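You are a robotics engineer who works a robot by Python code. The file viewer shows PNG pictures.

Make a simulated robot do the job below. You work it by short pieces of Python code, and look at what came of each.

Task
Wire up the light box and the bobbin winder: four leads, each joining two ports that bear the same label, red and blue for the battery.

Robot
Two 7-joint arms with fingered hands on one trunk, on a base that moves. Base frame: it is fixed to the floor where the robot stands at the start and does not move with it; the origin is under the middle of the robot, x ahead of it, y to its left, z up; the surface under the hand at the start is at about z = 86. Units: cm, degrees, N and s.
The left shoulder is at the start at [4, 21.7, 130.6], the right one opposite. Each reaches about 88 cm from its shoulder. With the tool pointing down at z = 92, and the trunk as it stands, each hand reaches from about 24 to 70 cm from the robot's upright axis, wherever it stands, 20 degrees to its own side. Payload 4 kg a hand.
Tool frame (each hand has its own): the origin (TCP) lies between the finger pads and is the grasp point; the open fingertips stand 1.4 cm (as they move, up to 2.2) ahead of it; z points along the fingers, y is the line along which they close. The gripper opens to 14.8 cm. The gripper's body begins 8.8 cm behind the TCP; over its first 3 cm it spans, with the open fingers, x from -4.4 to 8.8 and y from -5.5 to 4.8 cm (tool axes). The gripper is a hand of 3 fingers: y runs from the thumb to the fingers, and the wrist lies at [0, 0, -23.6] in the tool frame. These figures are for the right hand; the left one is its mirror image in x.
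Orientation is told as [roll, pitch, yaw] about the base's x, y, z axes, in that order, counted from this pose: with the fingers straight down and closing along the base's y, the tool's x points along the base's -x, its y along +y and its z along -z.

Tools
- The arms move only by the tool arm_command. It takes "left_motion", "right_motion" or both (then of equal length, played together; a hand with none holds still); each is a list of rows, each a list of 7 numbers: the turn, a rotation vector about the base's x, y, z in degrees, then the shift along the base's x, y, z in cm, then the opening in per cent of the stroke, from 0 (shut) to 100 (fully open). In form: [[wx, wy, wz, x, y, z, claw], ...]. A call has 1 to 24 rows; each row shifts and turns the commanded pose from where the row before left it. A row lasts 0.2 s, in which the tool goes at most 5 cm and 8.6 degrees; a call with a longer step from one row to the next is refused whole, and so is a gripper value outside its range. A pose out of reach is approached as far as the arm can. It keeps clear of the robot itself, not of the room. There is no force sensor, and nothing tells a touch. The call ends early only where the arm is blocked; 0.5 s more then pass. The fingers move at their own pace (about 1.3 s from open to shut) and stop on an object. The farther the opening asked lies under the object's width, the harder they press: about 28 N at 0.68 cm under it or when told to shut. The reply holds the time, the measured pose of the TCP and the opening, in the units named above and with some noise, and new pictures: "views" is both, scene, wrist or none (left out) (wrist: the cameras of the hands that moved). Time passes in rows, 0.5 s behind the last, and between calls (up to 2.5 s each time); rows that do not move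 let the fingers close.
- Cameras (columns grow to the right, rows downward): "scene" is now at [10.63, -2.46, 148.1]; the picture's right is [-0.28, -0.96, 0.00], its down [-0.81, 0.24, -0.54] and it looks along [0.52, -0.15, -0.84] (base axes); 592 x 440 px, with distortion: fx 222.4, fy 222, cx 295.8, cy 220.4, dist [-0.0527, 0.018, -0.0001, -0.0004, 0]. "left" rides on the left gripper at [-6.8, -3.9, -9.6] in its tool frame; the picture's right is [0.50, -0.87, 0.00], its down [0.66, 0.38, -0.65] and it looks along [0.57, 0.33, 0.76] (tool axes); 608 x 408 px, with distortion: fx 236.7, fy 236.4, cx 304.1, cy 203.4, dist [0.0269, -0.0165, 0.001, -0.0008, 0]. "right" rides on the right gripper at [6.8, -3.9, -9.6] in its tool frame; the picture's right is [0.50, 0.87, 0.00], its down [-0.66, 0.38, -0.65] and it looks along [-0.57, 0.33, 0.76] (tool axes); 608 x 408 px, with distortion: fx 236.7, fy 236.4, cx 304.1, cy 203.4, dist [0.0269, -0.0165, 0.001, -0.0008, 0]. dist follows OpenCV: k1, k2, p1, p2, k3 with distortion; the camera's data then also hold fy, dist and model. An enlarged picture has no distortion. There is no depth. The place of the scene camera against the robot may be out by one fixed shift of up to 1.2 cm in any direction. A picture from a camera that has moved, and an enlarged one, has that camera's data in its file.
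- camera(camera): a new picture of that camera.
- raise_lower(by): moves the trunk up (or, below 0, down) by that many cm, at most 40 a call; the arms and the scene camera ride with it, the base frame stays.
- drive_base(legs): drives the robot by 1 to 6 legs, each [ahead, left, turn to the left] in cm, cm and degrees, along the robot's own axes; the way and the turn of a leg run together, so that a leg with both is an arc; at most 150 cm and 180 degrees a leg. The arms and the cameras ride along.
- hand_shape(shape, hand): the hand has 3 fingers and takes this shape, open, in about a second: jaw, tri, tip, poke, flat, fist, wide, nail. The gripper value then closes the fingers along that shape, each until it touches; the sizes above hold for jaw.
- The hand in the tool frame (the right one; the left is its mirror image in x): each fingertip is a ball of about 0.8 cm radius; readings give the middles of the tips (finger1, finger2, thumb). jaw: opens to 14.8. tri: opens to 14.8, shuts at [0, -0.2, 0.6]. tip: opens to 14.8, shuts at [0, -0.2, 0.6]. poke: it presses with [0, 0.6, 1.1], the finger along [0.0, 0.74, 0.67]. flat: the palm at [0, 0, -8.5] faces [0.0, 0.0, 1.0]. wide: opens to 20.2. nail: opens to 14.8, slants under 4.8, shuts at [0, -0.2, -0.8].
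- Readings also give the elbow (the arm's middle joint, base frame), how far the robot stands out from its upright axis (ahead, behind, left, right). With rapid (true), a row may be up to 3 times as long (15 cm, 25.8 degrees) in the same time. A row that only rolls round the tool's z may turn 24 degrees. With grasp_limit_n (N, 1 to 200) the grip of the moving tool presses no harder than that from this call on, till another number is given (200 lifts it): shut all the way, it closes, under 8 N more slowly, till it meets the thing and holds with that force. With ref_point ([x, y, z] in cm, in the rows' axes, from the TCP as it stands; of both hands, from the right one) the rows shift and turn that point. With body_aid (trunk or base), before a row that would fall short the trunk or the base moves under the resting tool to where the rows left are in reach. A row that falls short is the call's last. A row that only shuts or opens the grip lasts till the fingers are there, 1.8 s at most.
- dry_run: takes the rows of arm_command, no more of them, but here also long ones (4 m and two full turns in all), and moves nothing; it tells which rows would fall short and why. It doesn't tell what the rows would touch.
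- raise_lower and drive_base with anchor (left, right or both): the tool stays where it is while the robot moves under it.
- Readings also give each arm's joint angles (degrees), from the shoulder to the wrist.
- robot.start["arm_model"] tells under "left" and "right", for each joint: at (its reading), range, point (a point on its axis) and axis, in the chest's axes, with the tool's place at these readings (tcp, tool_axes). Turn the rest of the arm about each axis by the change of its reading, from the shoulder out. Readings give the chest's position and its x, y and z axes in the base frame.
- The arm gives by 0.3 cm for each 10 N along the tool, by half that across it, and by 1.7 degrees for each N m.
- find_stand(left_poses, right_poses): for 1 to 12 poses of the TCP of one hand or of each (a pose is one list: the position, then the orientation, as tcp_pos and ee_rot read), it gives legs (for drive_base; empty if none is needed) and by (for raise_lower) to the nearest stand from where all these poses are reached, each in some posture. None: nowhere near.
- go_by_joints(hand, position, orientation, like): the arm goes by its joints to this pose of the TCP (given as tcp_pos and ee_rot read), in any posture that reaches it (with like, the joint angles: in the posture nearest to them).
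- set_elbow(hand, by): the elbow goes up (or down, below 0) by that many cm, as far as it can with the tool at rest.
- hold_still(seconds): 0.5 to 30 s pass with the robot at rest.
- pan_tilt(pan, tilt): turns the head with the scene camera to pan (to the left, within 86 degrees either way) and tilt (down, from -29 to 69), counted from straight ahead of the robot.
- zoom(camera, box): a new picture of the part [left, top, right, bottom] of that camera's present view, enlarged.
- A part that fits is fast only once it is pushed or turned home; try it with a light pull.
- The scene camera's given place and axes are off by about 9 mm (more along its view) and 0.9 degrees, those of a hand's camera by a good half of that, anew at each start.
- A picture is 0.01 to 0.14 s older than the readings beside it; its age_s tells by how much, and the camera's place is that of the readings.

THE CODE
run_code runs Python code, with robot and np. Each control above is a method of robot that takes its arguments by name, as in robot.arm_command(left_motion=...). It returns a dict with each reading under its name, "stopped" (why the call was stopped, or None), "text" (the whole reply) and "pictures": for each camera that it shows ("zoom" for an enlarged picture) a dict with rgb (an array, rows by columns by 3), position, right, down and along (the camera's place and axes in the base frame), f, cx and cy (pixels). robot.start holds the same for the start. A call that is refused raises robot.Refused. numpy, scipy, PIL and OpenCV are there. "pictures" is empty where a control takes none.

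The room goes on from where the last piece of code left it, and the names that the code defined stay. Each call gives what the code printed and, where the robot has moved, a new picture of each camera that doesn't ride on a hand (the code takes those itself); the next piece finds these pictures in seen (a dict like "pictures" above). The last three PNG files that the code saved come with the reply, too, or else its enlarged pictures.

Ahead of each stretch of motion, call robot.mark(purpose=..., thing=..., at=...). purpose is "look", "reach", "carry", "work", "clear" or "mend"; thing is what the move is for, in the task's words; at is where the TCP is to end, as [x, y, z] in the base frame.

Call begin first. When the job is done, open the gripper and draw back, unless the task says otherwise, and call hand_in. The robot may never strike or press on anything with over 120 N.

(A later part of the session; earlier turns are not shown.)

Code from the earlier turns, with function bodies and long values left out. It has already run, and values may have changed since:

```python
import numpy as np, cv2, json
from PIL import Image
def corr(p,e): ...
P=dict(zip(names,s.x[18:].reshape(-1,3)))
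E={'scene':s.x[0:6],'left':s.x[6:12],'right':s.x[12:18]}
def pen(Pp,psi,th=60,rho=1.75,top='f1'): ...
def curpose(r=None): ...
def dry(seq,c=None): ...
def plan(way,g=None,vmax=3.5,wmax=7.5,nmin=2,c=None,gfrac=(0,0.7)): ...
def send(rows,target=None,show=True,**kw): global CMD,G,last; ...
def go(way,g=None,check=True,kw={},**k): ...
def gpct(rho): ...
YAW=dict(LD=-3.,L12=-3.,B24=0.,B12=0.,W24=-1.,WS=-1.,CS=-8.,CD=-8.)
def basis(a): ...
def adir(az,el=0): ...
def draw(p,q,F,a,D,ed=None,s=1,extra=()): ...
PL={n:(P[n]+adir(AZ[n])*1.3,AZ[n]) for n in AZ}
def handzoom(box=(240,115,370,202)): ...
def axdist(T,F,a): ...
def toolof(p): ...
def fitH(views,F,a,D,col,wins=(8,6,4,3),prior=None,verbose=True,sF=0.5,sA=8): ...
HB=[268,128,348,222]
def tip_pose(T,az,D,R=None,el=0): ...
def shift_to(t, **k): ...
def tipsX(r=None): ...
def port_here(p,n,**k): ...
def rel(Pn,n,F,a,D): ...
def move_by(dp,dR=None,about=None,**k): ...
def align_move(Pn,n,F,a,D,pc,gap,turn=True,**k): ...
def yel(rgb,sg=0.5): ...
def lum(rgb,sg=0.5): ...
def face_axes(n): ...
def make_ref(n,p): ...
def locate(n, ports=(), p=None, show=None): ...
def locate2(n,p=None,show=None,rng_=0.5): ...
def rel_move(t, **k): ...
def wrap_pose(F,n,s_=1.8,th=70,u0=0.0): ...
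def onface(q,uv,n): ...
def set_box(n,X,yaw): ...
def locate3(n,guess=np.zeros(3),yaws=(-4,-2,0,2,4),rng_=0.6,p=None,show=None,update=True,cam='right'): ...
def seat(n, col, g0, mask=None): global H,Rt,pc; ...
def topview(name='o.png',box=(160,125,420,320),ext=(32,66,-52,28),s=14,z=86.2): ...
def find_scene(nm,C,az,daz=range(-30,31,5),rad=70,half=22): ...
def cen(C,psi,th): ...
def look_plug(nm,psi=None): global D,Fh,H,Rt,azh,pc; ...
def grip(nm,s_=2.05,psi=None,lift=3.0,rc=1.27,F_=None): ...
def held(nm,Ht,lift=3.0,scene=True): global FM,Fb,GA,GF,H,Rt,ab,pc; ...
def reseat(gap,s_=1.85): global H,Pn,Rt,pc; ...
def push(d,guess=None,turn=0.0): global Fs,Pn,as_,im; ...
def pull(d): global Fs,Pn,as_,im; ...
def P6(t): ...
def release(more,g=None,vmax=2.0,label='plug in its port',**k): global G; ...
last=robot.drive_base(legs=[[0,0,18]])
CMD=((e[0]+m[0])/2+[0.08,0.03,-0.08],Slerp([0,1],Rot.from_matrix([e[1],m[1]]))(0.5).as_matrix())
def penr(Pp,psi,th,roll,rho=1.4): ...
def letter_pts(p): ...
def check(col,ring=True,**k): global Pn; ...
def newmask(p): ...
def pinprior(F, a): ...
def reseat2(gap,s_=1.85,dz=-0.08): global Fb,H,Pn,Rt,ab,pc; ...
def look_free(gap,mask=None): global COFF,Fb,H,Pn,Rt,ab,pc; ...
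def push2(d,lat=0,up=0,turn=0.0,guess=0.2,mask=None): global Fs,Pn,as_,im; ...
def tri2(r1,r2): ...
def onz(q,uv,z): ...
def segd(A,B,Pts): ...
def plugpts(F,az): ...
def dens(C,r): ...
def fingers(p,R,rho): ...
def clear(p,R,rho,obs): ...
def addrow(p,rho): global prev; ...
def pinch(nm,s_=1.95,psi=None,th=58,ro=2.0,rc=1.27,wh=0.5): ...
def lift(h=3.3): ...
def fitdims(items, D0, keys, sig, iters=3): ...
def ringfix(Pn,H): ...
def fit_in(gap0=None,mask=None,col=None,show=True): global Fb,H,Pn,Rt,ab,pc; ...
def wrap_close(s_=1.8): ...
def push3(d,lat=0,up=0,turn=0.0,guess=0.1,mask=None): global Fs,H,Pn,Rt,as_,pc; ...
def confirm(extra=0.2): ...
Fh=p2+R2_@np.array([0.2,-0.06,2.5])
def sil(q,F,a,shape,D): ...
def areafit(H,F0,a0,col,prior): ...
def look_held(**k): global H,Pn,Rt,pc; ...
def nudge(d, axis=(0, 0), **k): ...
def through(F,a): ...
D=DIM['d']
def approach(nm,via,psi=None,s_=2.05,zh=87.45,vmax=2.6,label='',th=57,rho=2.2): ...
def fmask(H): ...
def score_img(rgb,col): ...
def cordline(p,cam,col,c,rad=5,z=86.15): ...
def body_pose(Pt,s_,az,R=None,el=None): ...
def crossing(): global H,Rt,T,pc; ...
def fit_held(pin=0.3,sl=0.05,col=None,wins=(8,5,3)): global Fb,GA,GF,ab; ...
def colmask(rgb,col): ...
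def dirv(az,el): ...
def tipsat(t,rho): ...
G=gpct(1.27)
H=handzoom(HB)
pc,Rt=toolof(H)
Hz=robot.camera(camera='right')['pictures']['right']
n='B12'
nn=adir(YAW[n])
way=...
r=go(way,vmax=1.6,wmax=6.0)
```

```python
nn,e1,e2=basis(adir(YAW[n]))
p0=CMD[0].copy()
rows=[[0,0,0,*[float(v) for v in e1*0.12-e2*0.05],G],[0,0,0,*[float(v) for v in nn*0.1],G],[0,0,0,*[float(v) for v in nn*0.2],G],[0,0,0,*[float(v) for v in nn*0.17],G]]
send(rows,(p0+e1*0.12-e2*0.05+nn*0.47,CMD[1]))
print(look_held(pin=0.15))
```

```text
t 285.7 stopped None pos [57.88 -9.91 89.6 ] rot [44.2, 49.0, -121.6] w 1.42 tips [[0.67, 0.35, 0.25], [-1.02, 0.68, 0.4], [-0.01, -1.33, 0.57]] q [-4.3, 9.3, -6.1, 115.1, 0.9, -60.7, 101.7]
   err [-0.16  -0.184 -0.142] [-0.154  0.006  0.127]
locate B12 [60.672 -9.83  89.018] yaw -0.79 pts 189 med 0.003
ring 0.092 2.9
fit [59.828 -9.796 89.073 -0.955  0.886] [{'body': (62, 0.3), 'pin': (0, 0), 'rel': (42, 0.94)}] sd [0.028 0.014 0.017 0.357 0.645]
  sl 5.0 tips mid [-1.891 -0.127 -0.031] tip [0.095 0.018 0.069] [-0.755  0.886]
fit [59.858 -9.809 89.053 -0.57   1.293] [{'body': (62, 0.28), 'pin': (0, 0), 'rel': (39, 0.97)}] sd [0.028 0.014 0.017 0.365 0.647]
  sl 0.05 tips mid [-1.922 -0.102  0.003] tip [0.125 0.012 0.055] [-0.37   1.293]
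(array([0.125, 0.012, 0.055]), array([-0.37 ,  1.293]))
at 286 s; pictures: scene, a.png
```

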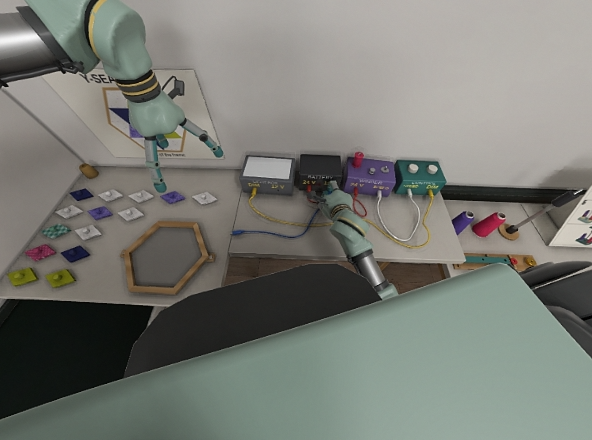

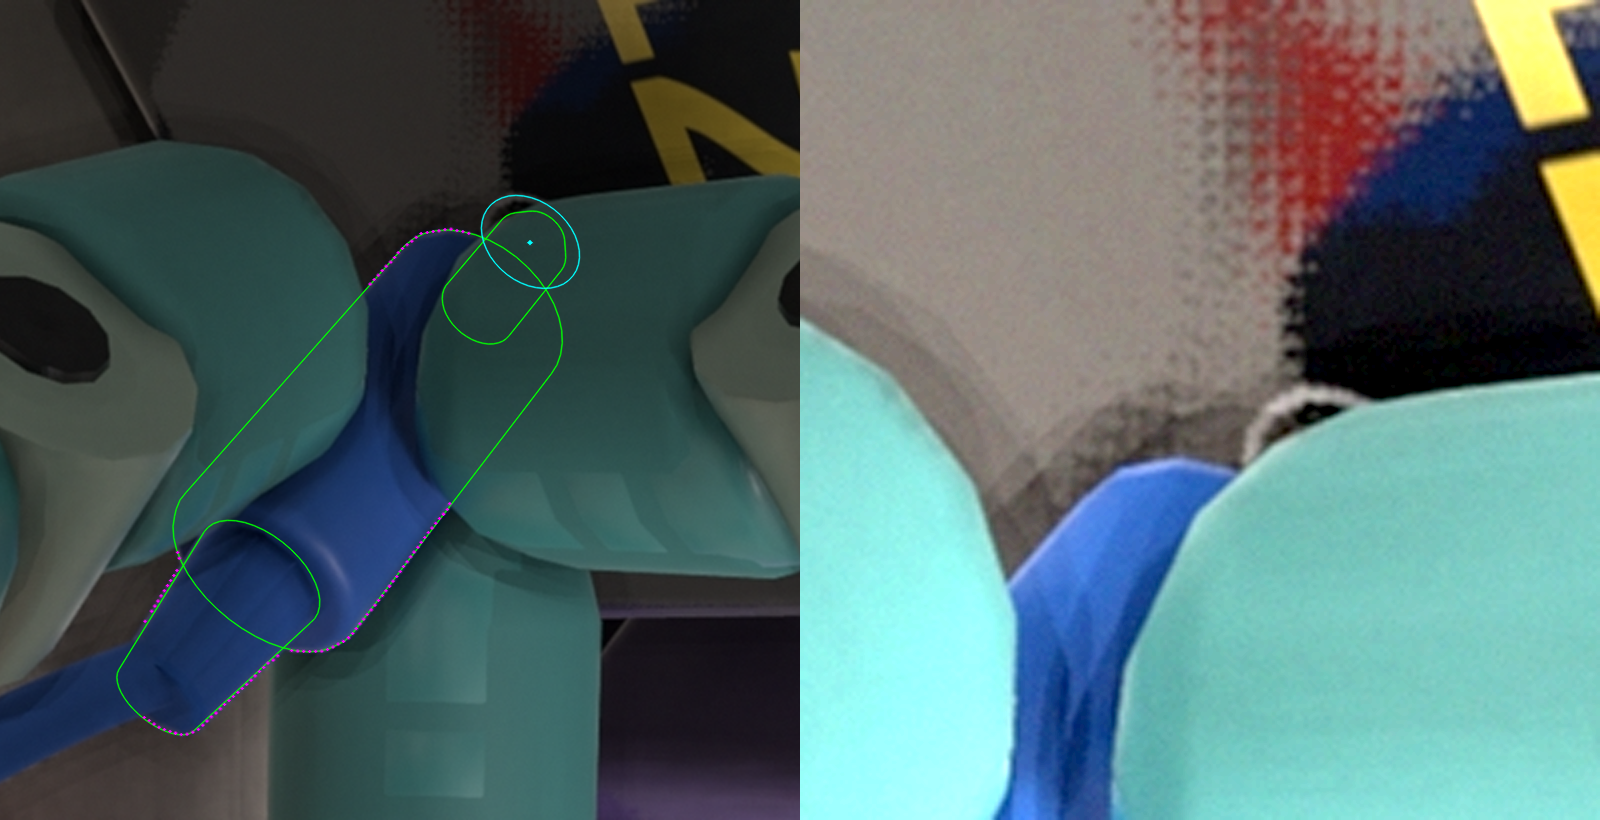

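```python
nudge([0.33,0.0,-0.02],(0,0))
print(look_held(pin=0.15)); print('lag',np.round(axdist(CMD[0][None],curpose()[0],nn)[0,:3],2))
```

```text
t 286.7 stopped None pos [58.07 -9.78 89.77] rot [44.3, 49.1, -121.7] w 1.36 tips [[0.67, 0.35, 0.25], [-1.06, 0.66, 0.38], [-0.01, -1.33, 0.57]] q [-3.6, 10.0, -6.7, 114.5, 1.0, -61.1, 102.8]
   err [-0.3   -0.053  0.048] [-0.103 -0.102 -0.049]
locate B12 [60.651 -9.902 88.979] yaw -0.99 pts 167 med 0.004
ring 0.275 0.7
fit [60.062 -9.848 89.055 -2.506 -0.608] [{'body': (55, 0.48), 'pin': (0, 0), 'rel': (42, 0.9)}] sd [0.037 0.018 0.023 0.413 0.725]
  sl 5.0 tips mid [-1.809 -0.149 -0.007] tip [0.35  0.014 0.065] [-2.305 -0.608]
fit [60.105 -9.868 89.021 -2.055 -0.148] [{'body': (55, 0.47), 'pin': (0, 0), 'rel': (41, 1.01)}] sd [0.044 0.021 0.034 0.486 0.65 ]
  sl 0.05 tips mid [-1.853 -0.116  0.041] tip [0.393 0.002 0.039] [-1.854 -0.148]
(array([0.393, 0.002, 0.039]), array([-1.854, -0.148]))
lag [ 0.3   0.05 -0.05]
at 287 s; pictures: scene, a.png
```

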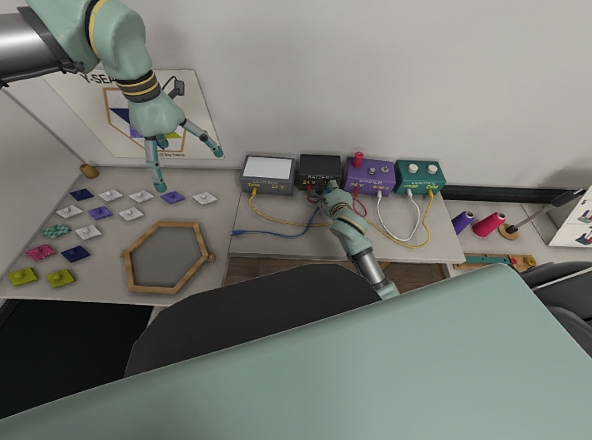

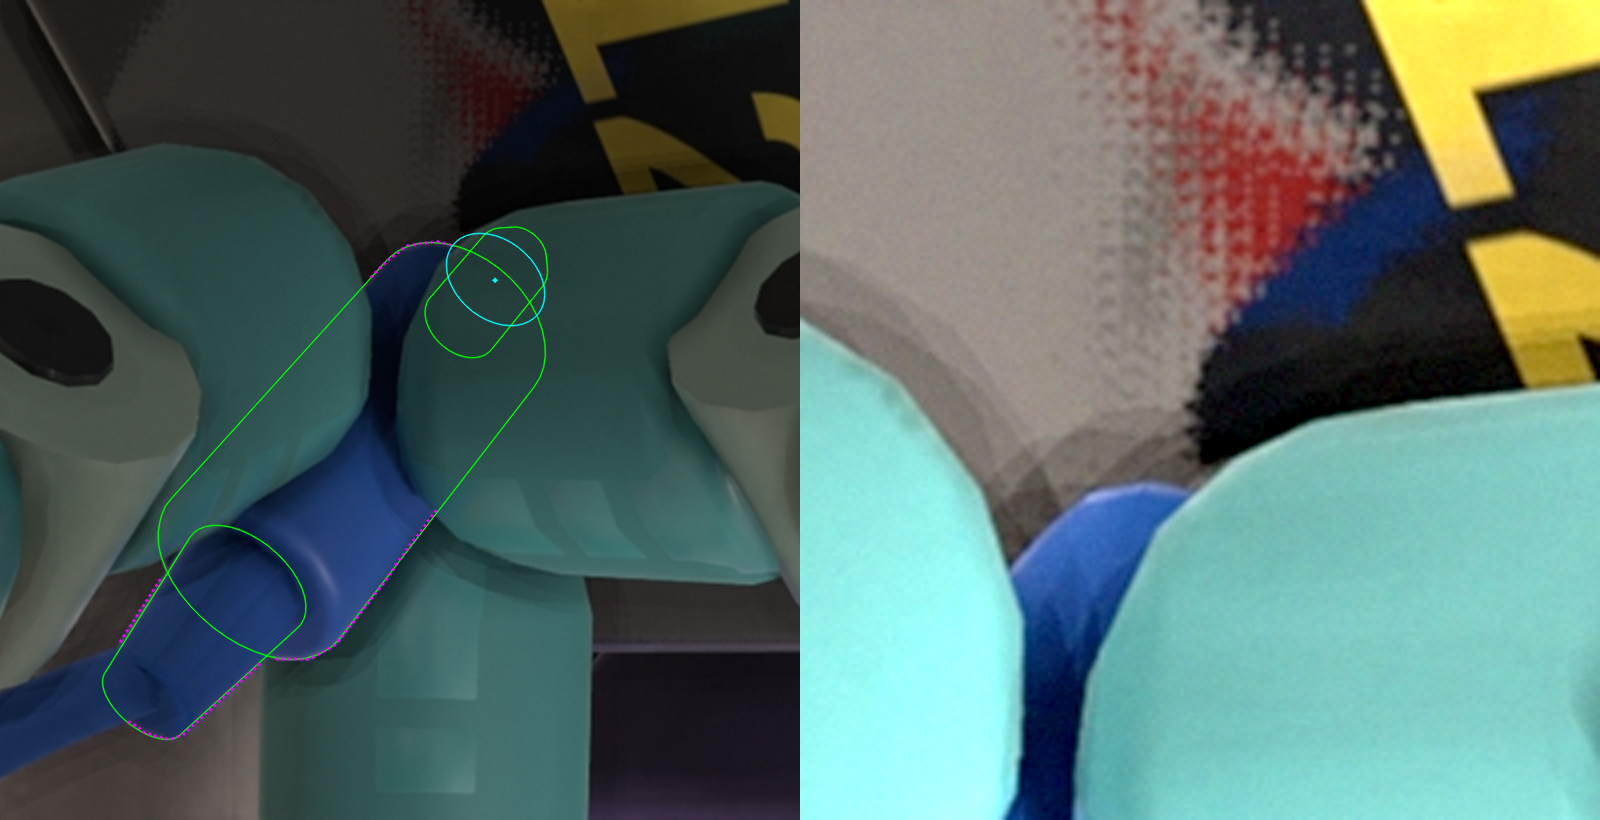

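```python
nudge([0.3,-0.04,-0.05],(0,0))
print(look_held(pin=0.1)); print('lag',np.round(axdist(CMD[0][None],curpose()[0],nn)[0,:3],2))
```

```text
t 287.7 stopped None pos [58.42 -9.68 89.68] rot [44.2, 49.2, -121.6] w 1.38 tips [[0.63, 0.25, 0.24], [-1.06, 0.66, 0.38], [-0.01, -1.33, 0.57]] q [-3.3, 10.2, -6.7, 114.1, 1.1, -60.9, 102.8]
   err [-0.25   0.088  0.008] [ 0.017 -0.099  0.127]
locate B12 [60.627 -9.913 88.915] yaw -0.8 pts 149 med 0.004
ring -0.0 2.5
fit [60.149 -9.851 88.987 -2.464  0.707] [{'body': (54, 0.56), 'pin': (0, 0), 'rel': (36, 0.93)}] sd [0.04  0.02  0.033 0.482 0.665]
  sl 5.0 tips mid [-1.735 -0.167 -0.001] tip [0.462 0.023 0.084] [-2.263  0.706]
fit [60.164 -9.859 88.981 -2.313  1.018] [{'body': (54, 0.56), 'pin': (0, 0), 'rel': (38, 0.97)}] sd [0.036 0.018 0.021 0.456 0.826]
  sl 0.05 tips mid [-1.751 -0.155  0.015] tip [0.477 0.018 0.083] [-2.112  1.018]
(array([0.477, 0.018, 0.083]), array([-2.112,  1.018]))
lag [ 0.25 -0.09 -0.01]
at 288 s; pictures: scene, a.png
```

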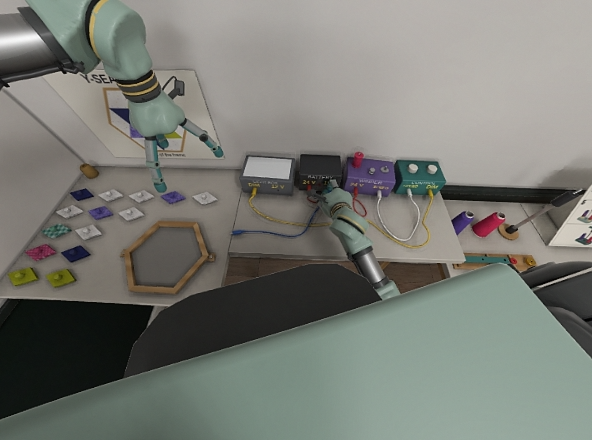

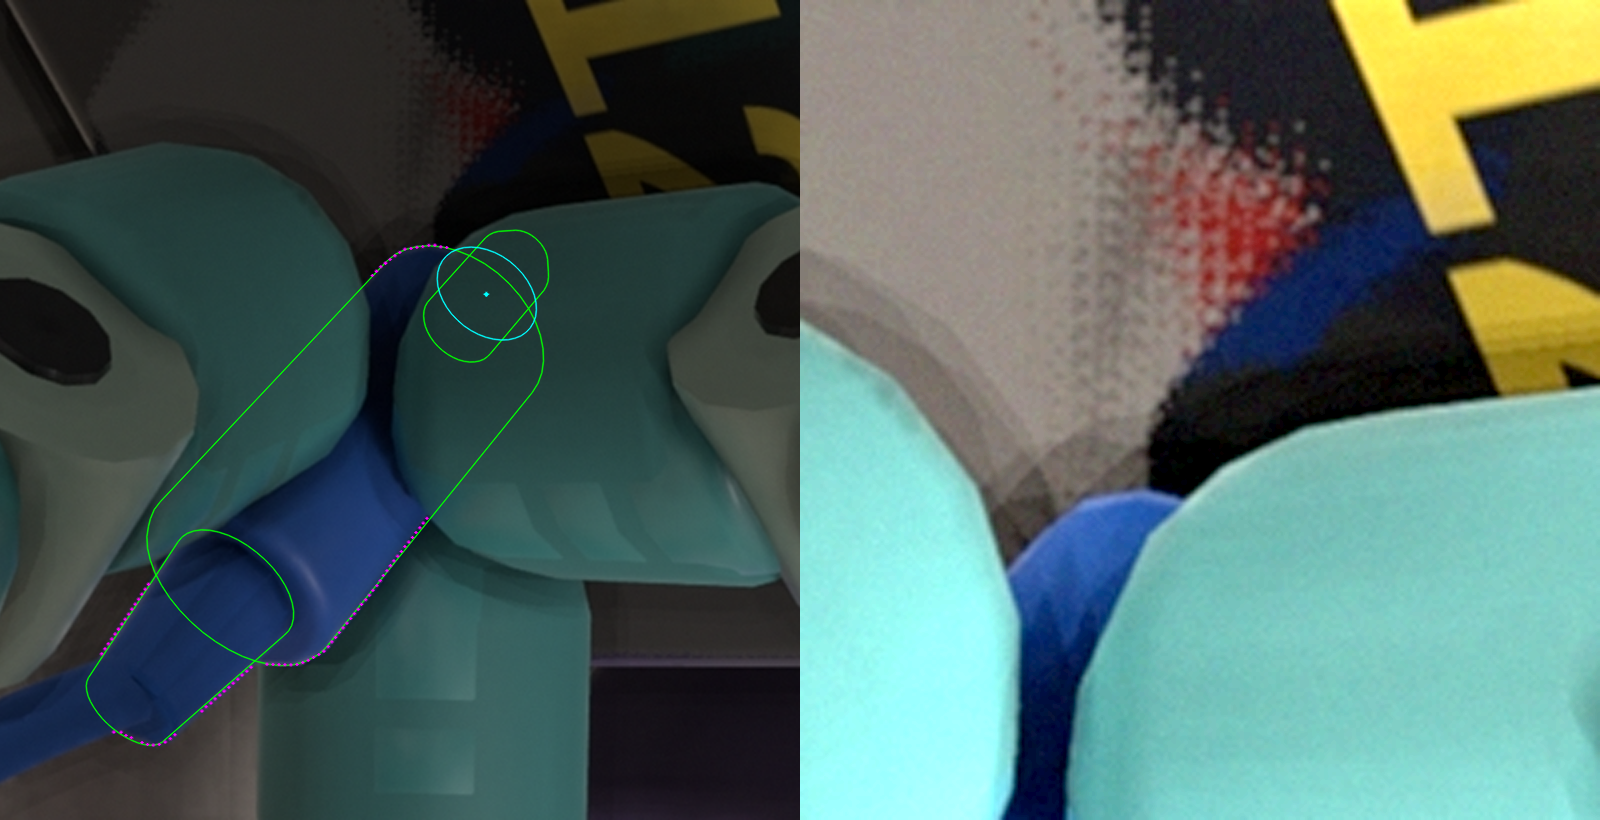

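```python
robot.mark(purpose='work',thing='firm hold on the first blue plug',at=[float(v) for v in CMD[0]])
print(reseat2(0.47,dz=-0.1))
```

```text
t 290.0 stopped None pos [57.73 -9.75 88.94] rot [54.4, 54.4, -120.2] w 2.34 tips [[1.68, 1.06, 0.64], [-1.67, 1.06, 0.57], [0.08, -2.0, 0.62]] q [-6.7, 1.7, -4.1, 109.3, -22.2, -45.4, 108.4]
   err [-0.092 -0.018 -0.041] [-0.193 -0.192  0.274]
locate B12 [60.716 -9.88  88.818] yaw -0.82 pts 169 med 0.004
fit [60.323 -9.869 88.801 -1.21   3.37 ] [{'body': (140, 0.31), 'pin': (0, 0), 'rel': (11, 0.57)}] sd [0.027 0.014 0.012 0.327 0.473]
tip, axis [ 0.545 -0.007  0.039] [-1.008  3.368] gap 0.39
centre of tips to plug [-1.93  -0.09  -0.031] to port axis [-2.32  -0.046 -0.161]
None
at 290 s; pictures: scene, a.png
```

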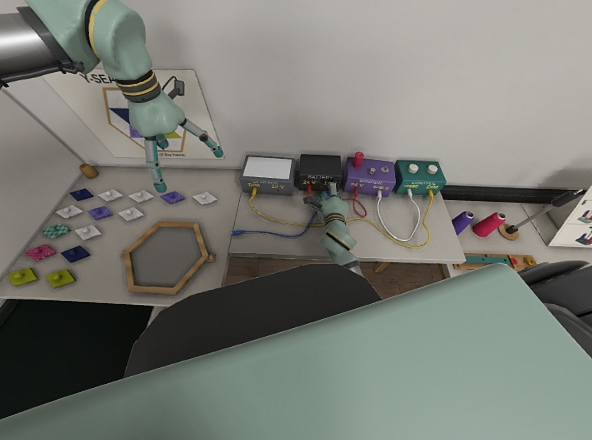

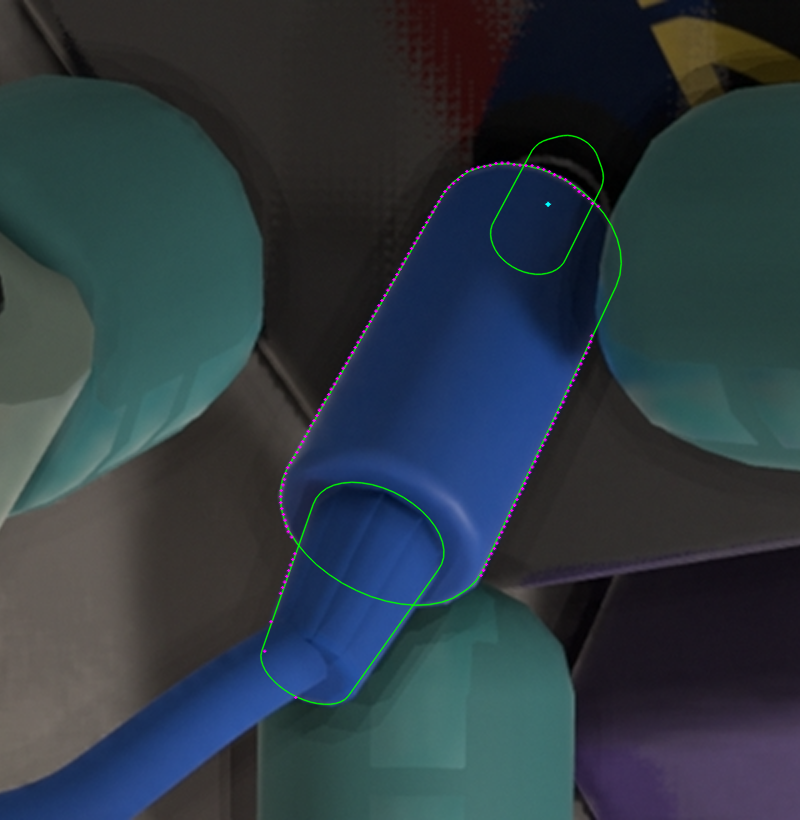

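```python
nn,e1,e2=basis(adir(YAW[n])); dp=nn*0.1+e1*0.05+e2*0.04
t=(CMD[0]+dp,CMD[1]); send([[0,0,0,*[float(v) for v in dp],gpct(1.75)],[0,0,0,0,0,0,0.]],t,grasp_limit_n=15); G=0.
robot.mark(purpose='work',thing='press the first blue plug home',at=[float(v) for v in CMD[0]+nn*0.9])
print(push3(0.7,guess=0.0))
```

```text
t 291.3 stopped None pos [57.88 -9.82 88.93] rot [54.7, 54.5, -120.1] w 0.76 tips [[1.24, 0.7, 0.56], [-0.92, 0.6, 0.59], [0.0, -1.09, 0.6]] q [-6.6, 1.6, -4.1, 109.3, -22.1, -45.5, 108.3]
   err [-0.042 -0.138 -0.091] [-0.195 -0.393  0.13 ]
t 292.5 stopped None pos [57.99 -9.81 89.06] rot [54.7, 54.4, -120.0] w 0.84 tips [[1.1, 0.72, 0.49], [-0.91, 0.52, 0.46], [-0.02, -1.15, 0.49]] q [-6.0, 1.8, -3.9, 108.6, -21.9, -45.3, 108.2]
   err [-0.632 -0.125  0.039] [-0.281 -0.343  0.23 ]
locate B12 [ 60.822 -10.093  89.017] yaw -0.13 pts 183 med 0.003
fit [ 60.469 -10.094  89.045   0.056   1.299] [{'body': (70, 0.3), 'pin': (0, 0), 'rel': (39, 0.8)}] sd [0.027 0.013 0.012 0.393 0.472]
tip, axis [0.587 0.    0.049] [0.182 1.299] gap 0.35
[[-1.376 -0.038  1.217  1.217]
 [-2.067 -0.878 -0.485  1.003]
 [-2.056  1.013 -0.568  1.161]]
lag [ 0.63  0.13 -0.04] hand yaw -0.3 box moved [ 0.41 -0.27  0.  ] centre [-2.095  0.021 -0.06 ]
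0.3525535598081915
at 293 s; pictures: scene, a.png
```

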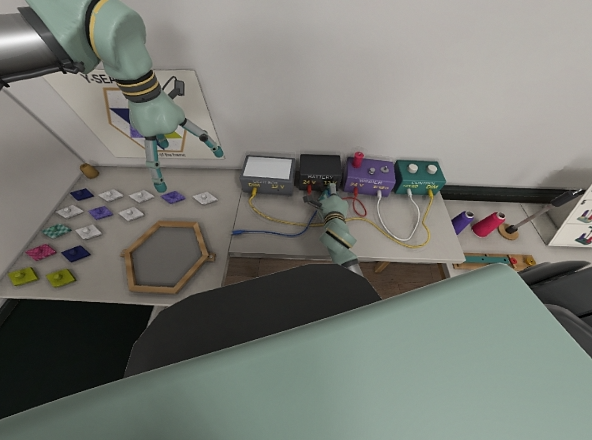

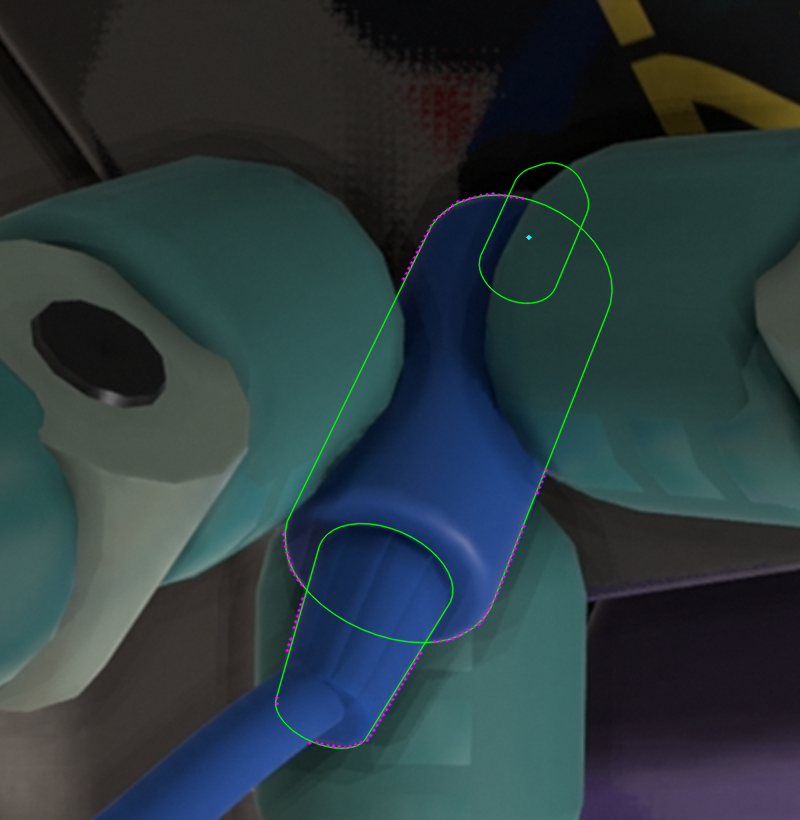

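```python
print(push3(0.3,lat=-0.03,up=-0.04,guess=0.0))
```

```text
t 293.2 stopped None pos [58.57 -9.77 88.9 ] rot [54.8, 54.6, -120.0] w 0.84 tips [[1.1, 0.72, 0.49], [-0.91, 0.52, 0.46], [-0.02, -1.15, 0.49]] q [-5.4, 1.9, -3.8, 108.0, -21.8, -45.1, 108.1]
   err [-0.352 -0.055 -0.081] [-0.137 -0.493  0.148]
locate B12 [60.635 -9.995 88.927] yaw -0.18 pts 163 med 0.003
fit [60.67  -9.996 88.948 -0.181  0.98 ] [{'body': (69, 0.34), 'pin': (0, 0), 'rel': (36, 0.82)}] sd [0.024 0.012 0.011 0.352 0.426]
tip, axis [ 0.975 -0.001  0.037] [-0.005  0.98 ] gap -0.04
[[-1.382 -0.042  1.208  1.209]
 [-2.058 -0.882 -0.5    1.014]
 [-2.057  1.009 -0.578  1.163]]
lag [0.35 0.06 0.08] hand yaw -0.2 box moved [ 0.22 -0.18  0.  ] centre [-1.706  0.025 -0.068]
-0.035073169462720974
at 293 s; pictures: scene, a.png
```

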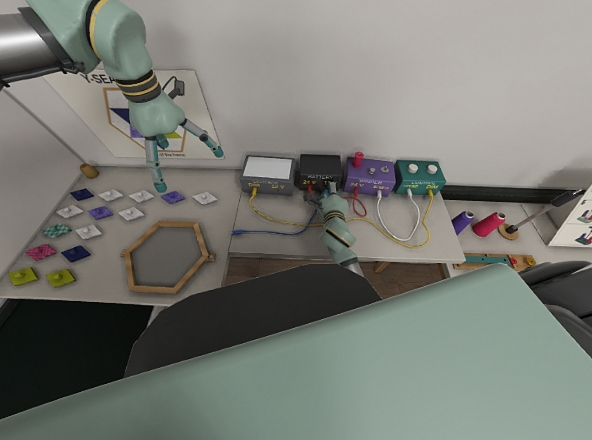

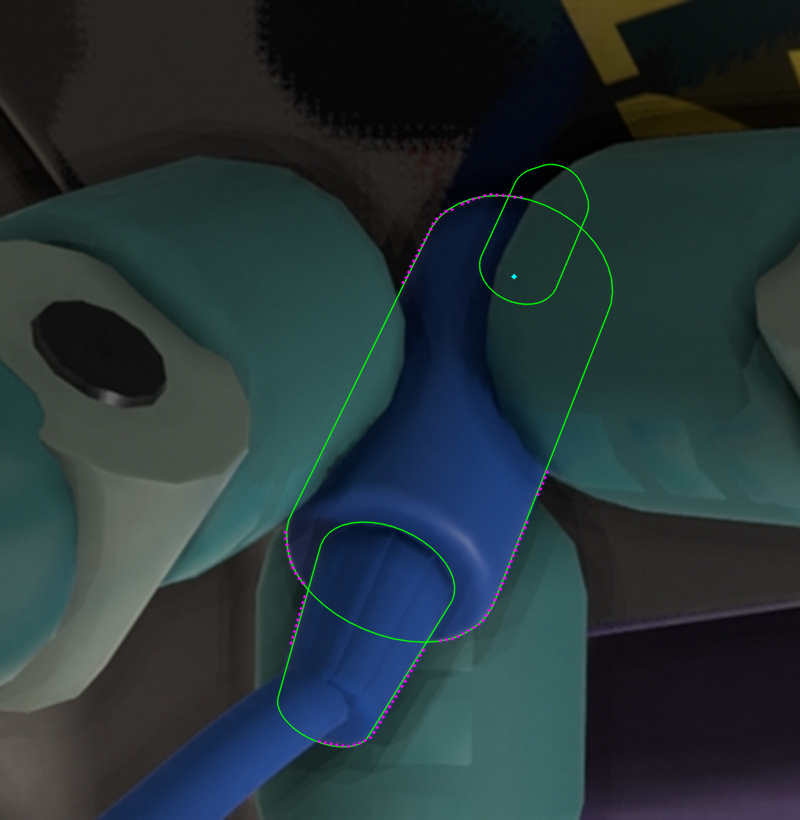

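```python
robot.mark(purpose='work',thing='light pull on the first blue plug',at=[float(v) for v in CMD[0]-nn*0.62])
print(push3(-0.62,guess=0.0))
im=find_scene('b2',[43,19.5],100); Image.fromarray(im).save('b.png'); topview('c.png')
```

```text
t 294.2 stopped None pos [58.42 -9.83 89.07] rot [54.8, 54.6, -120.0] w 0.82 tips [[1.22, 0.67, 0.59], [-0.9, 0.69, 0.55], [-0.02, -1.15, 0.49]] q [-5.8, 1.7, -3.7, 108.4, -21.9, -44.9, 108.0]
   err [ 0.118 -0.117  0.089] [-0.137 -0.493  0.148]
locate B12 [60.815 -9.916 88.825] yaw -0.06 pts 167 med 0.003
fit [60.822 -9.914 88.873 -0.442  0.498] [{'body': (69, 0.35), 'pin': (0, 0), 'rel': (40, 0.84)}] sd [0.026 0.013 0.012 0.344 0.414]
tip, axis [ 0.946 -0.004  0.056] [-0.379  0.498] gap -0.01
[[-1.302  0.041  1.208  1.208]
 [-1.962 -1.049 -0.487  1.157]
 [-2.084  0.983 -0.625  1.165]]
lag [-0.12  0.12 -0.09] hand yaw -0.2 box moved [ 0.4 -0.1  0. ] centre [-1.764  0.016 -0.07 ]
-0.0064862654752541665
b2 [42.529 20.65  86.55 ] 105.0 54 0.6
at 294 s; pictures: scene, a.png, b.png, c.png
```

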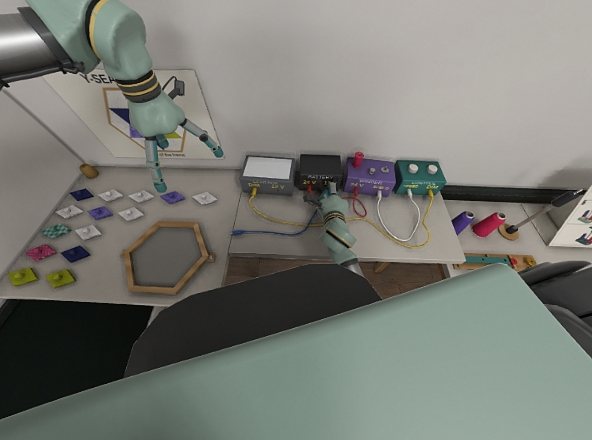

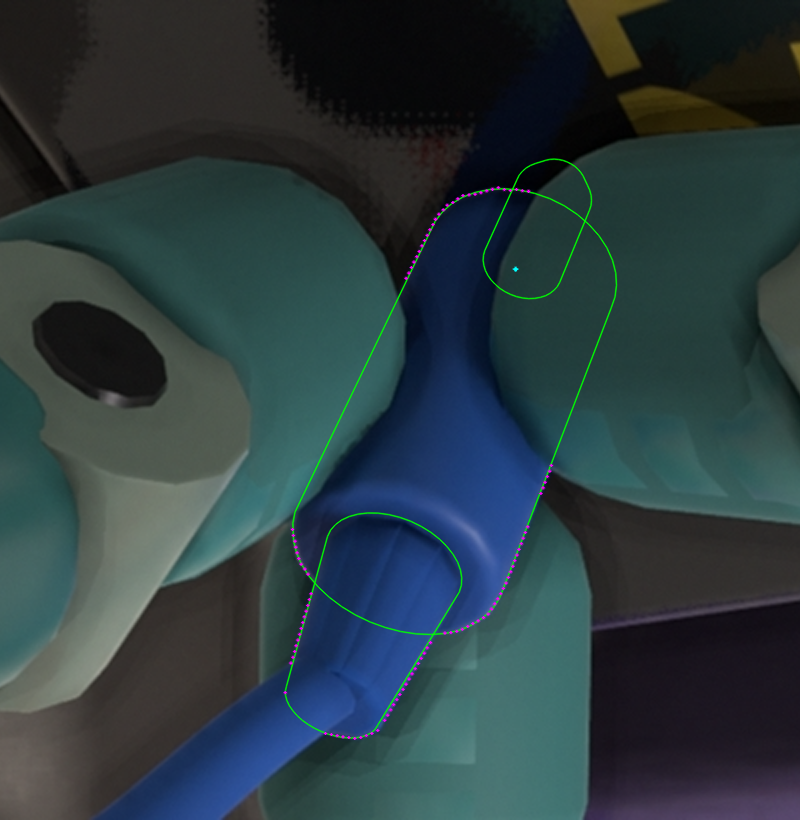

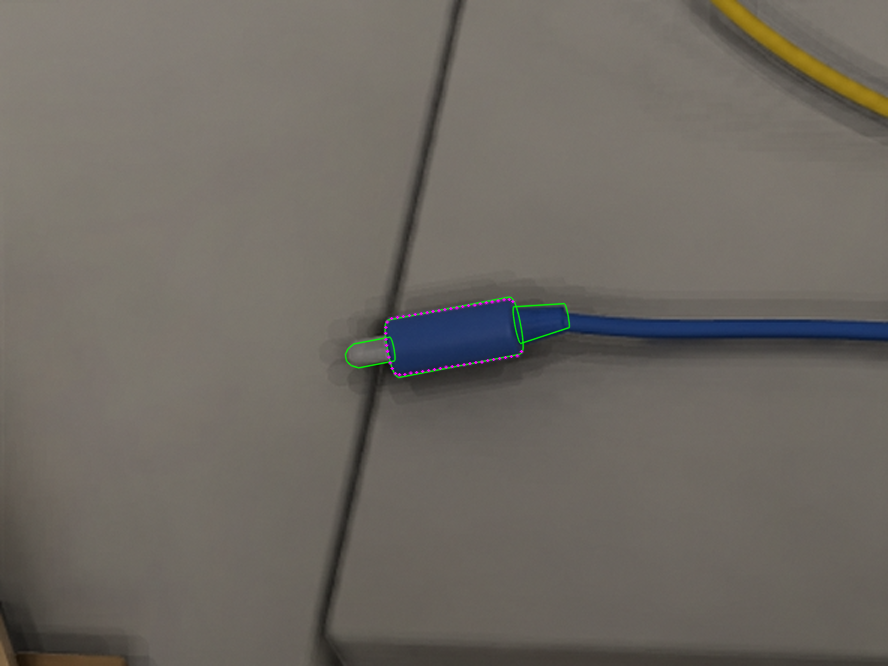

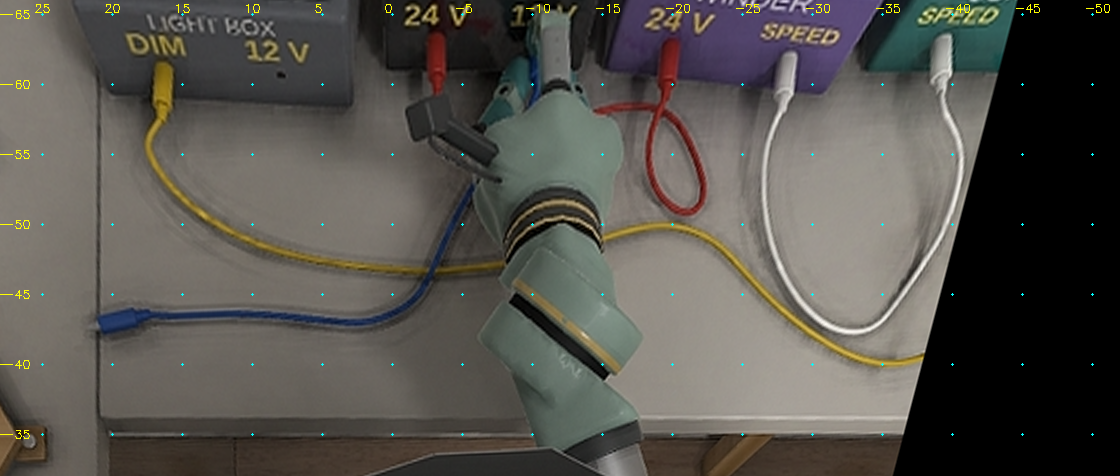

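```python
F,az=PL['b2']; a=adir(az); Pp_=F-2.05*a
nn=adir(YAW[n]); c=CMD[0]+CMD[1]@[0,0,.6]
psi=103
t=pen([Pp_[0],Pp_[1],87.45],psi,57,rho=2.2); t0=pen(np.array([Pp_[0],Pp_[1],87.45+2.2])-adir(psi)*1.0,psi,57,rho=2.2)
seq=[cen(c-nn*1.5+[0,0,1.2],YAW[n],66),cen(c-nn*4+[0,0,4.5],YAW[n]+3,60),cen([50,-2,95.5],35,57),cen([45.5,10,94],80,57),t0,t]
print(dry(seq,CMD))
```

```text
every row is in reach
right fingertips at the last pose, as now bent (base frame): [[42.7, 19.9, 89.4], [43.8, 19.1, 87.8], [42.0, 18.5, 87.8]]
at 294 s; pictures: scene
```

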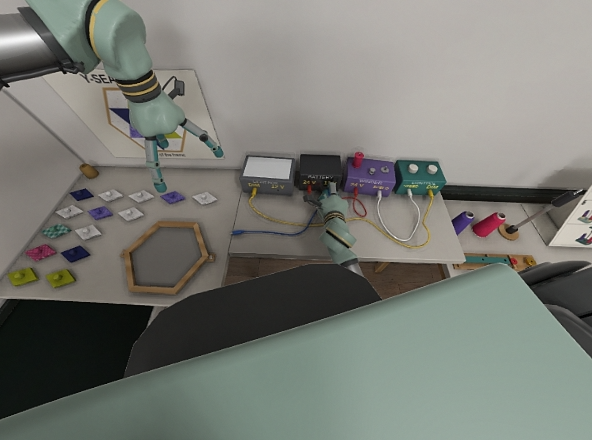

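```python
release([],label='first blue plug in the battery')
approach('b2',[cen([50,-2,95.5],35,57),cen([45.5,10,94],80,57)],psi=103,label='second blue plug',s_=2.0,th=56,rho=2.1)
look_plug('b2')
Hz=robot.camera(camera='right')['pictures']['right']; Image.fromarray(np.clip((cv2.resize(Hz['rgb'],None,fx=2,fy=2,interpolation=cv2.INTER_CUBIC)/200.)**0.8*255,0,255).astype(np.uint8)).save('b.png')
```

```text
t 296.9 stopped None pos [54.23 -9.85 93.51] rot [41.1, 48.6, -127.5] w 2.79 tips [[1.95, 1.09, 0.62], [-1.93, 1.02, 0.63], [-0.03, -2.11, 0.51]] q [-6.6, 2.7, -3.7, 126.6, 3.3, -73.6, 100.3]
   err [-0.117 -0.112 -0.066] [-0.076 -0.114  0.302]
t 301.0 stopped None pos [42.94 18.63 88.39] rot [37.0, 46.2, -30.6] w 2.69 tips [[1.92, 1.13, 0.58], [-1.93, 1.02, 0.63], [0.04, -2.12, 0.62]] q [28.2, 20.3, -44.3, 90.0, 94.8, -68.2, 24.7]
   err [-0.086 -0.176 -0.266] [0.429 0.108 0.16 ]
hand view [42.385 20.69  86.55 ] 101.8 77 1.07 scene [42.529 20.65  86.55 ] 105.0
[[-0.493 -0.217  3.325  3.332]
 [-2.285 -2.161  0.581  2.237]
 [-2.367  1.649  0.581  1.748]]
at 301 s; pictures: scene, a.png, b.png
```

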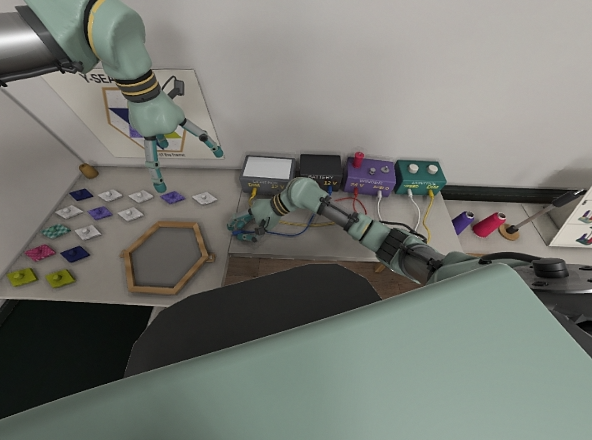

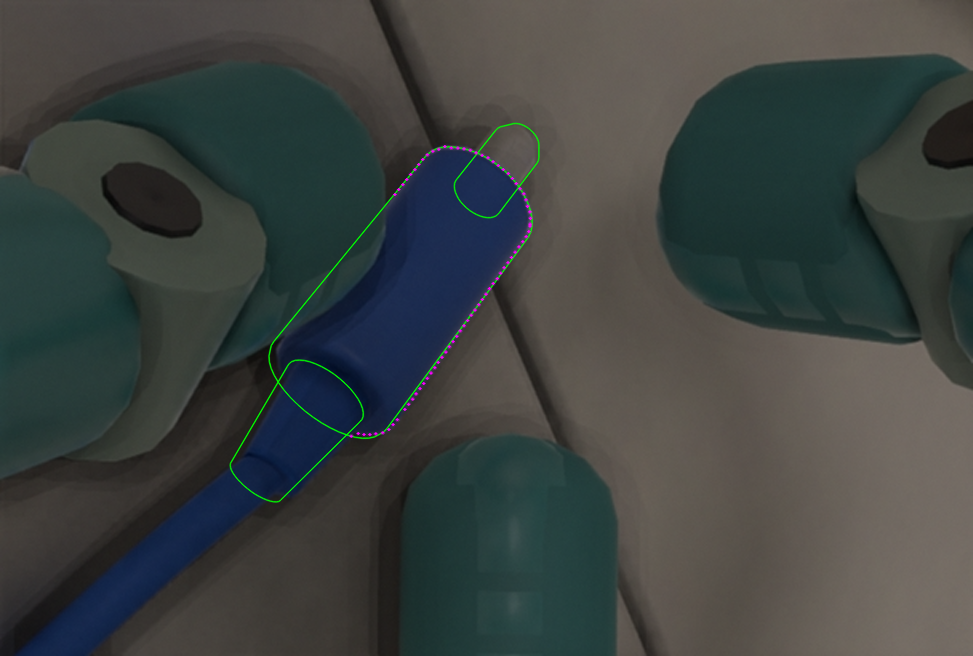

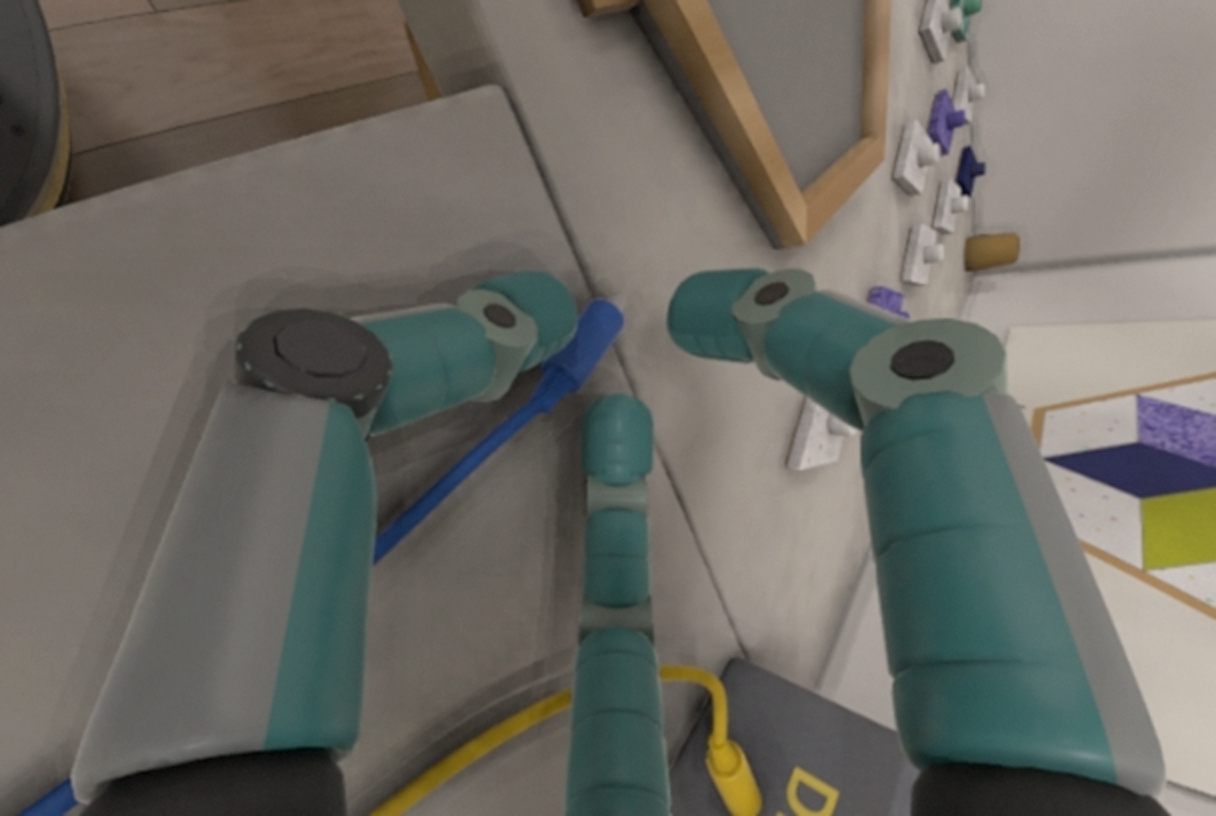

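```python
H['fm']=fmask(H)
F,a,eds=fitH([(H,'right')],Fh+[0,0,-0.15],adir(103),D,'b',wins=(8,5,3),sF=0.5,sA=5,prior=lambda F,a:np.ones(4)*(a[2]/0.02))
print(F,a,'pc-CMD',pc-CMD[0]); T=np.array(last['right_fingertips'])@Rt.T+pc; print(axdist(T,F,a))
Image.fromarray(draw(H,corr(H,E['right']),F,a,D,eds[0],1.6)).save('a.png')
Fb,ab=F,a
```

```text
fit [ 42.44   20.827  86.387 102.042  -1.913] [{'body': (107, 0.26), 'pin': (24, 0.74), 'rel': (40, 0.64)}] sd [0.009 0.022 0.022 0.273 0.362]
[42.44  20.827 86.387] [-0.209  0.977 -0.033] pc-CMD [ 0.061 -0.231 -0.277]
[[-0.735 -0.152  3.499  3.502]
 [-2.447 -2.013  0.594  2.099]
 [-2.45   1.692  0.714  1.836]]
at 301 s; pictures: a.png
```

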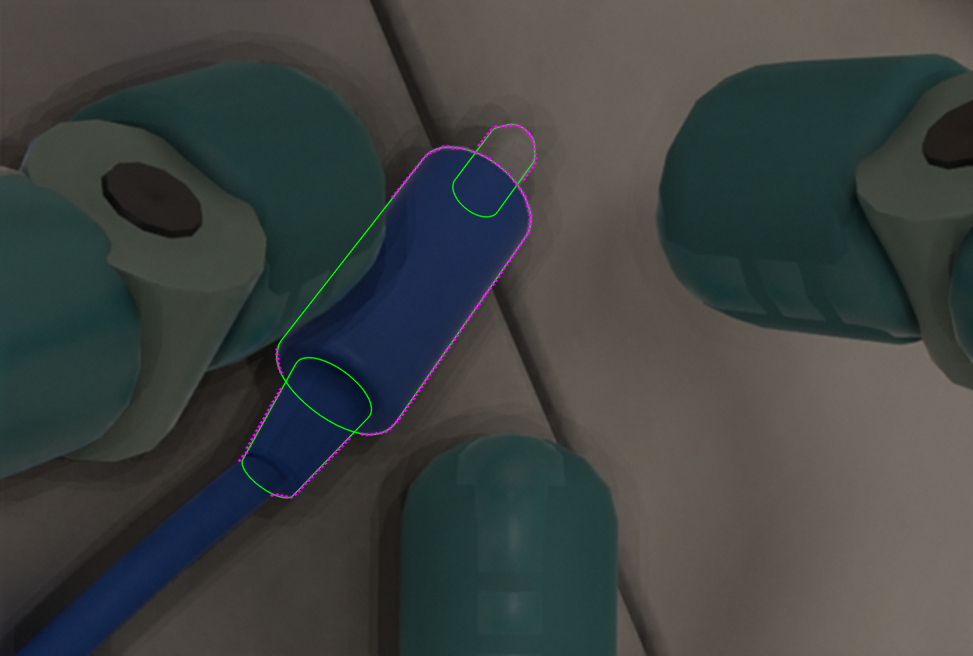

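```python
n='L12'; LABEL='second blue plug'; COL='b'
nn_,e1_,e2_=basis(adir(102.0))
dp=nn_*0.22+e1_*0.15+np.array([0,0,-0.68]); t=(CMD[0]+dp,CMD[1]); g=gpct(1.78)
robot.mark(purpose='reach',thing=LABEL,at=[float(v) for v in t[0]+[0,0,-0.2]])
rows,_=plan([t],g=g,vmax=0.3,wmax=3,nmin=3,gfrac=(0,0.5)); rows+=[[0,0,0,0,0,0,g]]
send(rows,t,show=False,grasp_limit_n=7); print('open tips',last['right_fingertips'])
t=(t[0]+[0,0,-0.2],t[1]); send([[0,0,0,0,0,-0.1,gpct(1.27)],[0,0,0,0,0,-0.1,gpct(1.27)]]+[[0,0,0,0,0,0,gpct(1.27)]]*2,t)
H=handzoom(HB); pc,Rt=toolof(H); m=curpose(); T=np.array(last['right_fingertips'])@m[1].T+m[0]; print('tips',T.round(2),'apart',np.linalg.norm(T[1]-T[2]).round(2))
GF,GA=Rt.T@(Fb+[0,0,0.1]-pc),Rt.T@ab
fit_held(pin=D['lp'])
```

```text
open tips [[1.5, 0.77, 0.58], [-1.49, 0.89, 0.57], [0.02, -1.64, 0.61]]
t 303.3 stopped None pos [42.64 18.89 87.69] rot [36.9, 46.2, -30.7] w 1.64 tips [[0.97, 0.54, 0.44], [-1.15, 0.83, 0.5], [0.0, -1.44, 0.53]] q [27.1, 19.3, -43.1, 89.1, 94.3, -68.8, 23.6]
   err [-0.194 -0.1   -0.086] [0.37  0.143 0.132]
tips [[42.4  19.84 88.37]
 [43.88 19.28 86.93]
 [41.41 18.65 86.8 ]] apart 2.54
fit [ 42.436  20.683  86.506 102.729  -2.651] [{'body': (83, 0.44), 'pin': (15, 0.86), 'rel': (42, 1.15)}] sd [0.01  0.023 0.019 0.333 0.511]
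  sl 5.0 tips mid [-2.055  0.035  0.338] tip [-20.359  30.4    -2.363] [55.015 -2.65 ]
fit [ 42.433  20.676  86.511 102.635  -2.771] [{'body': (83, 0.45), 'pin': (15, 0.84), 'rel': (44, 1.15)}] sd [0.009 0.022 0.019 0.33  0.517]
  sl 0.05 tips mid [-2.05   0.027  0.329] tip [-20.359  30.393  -2.36 ] [55.035 -2.77 ]
at 303 s; pictures: scene, a.png
```

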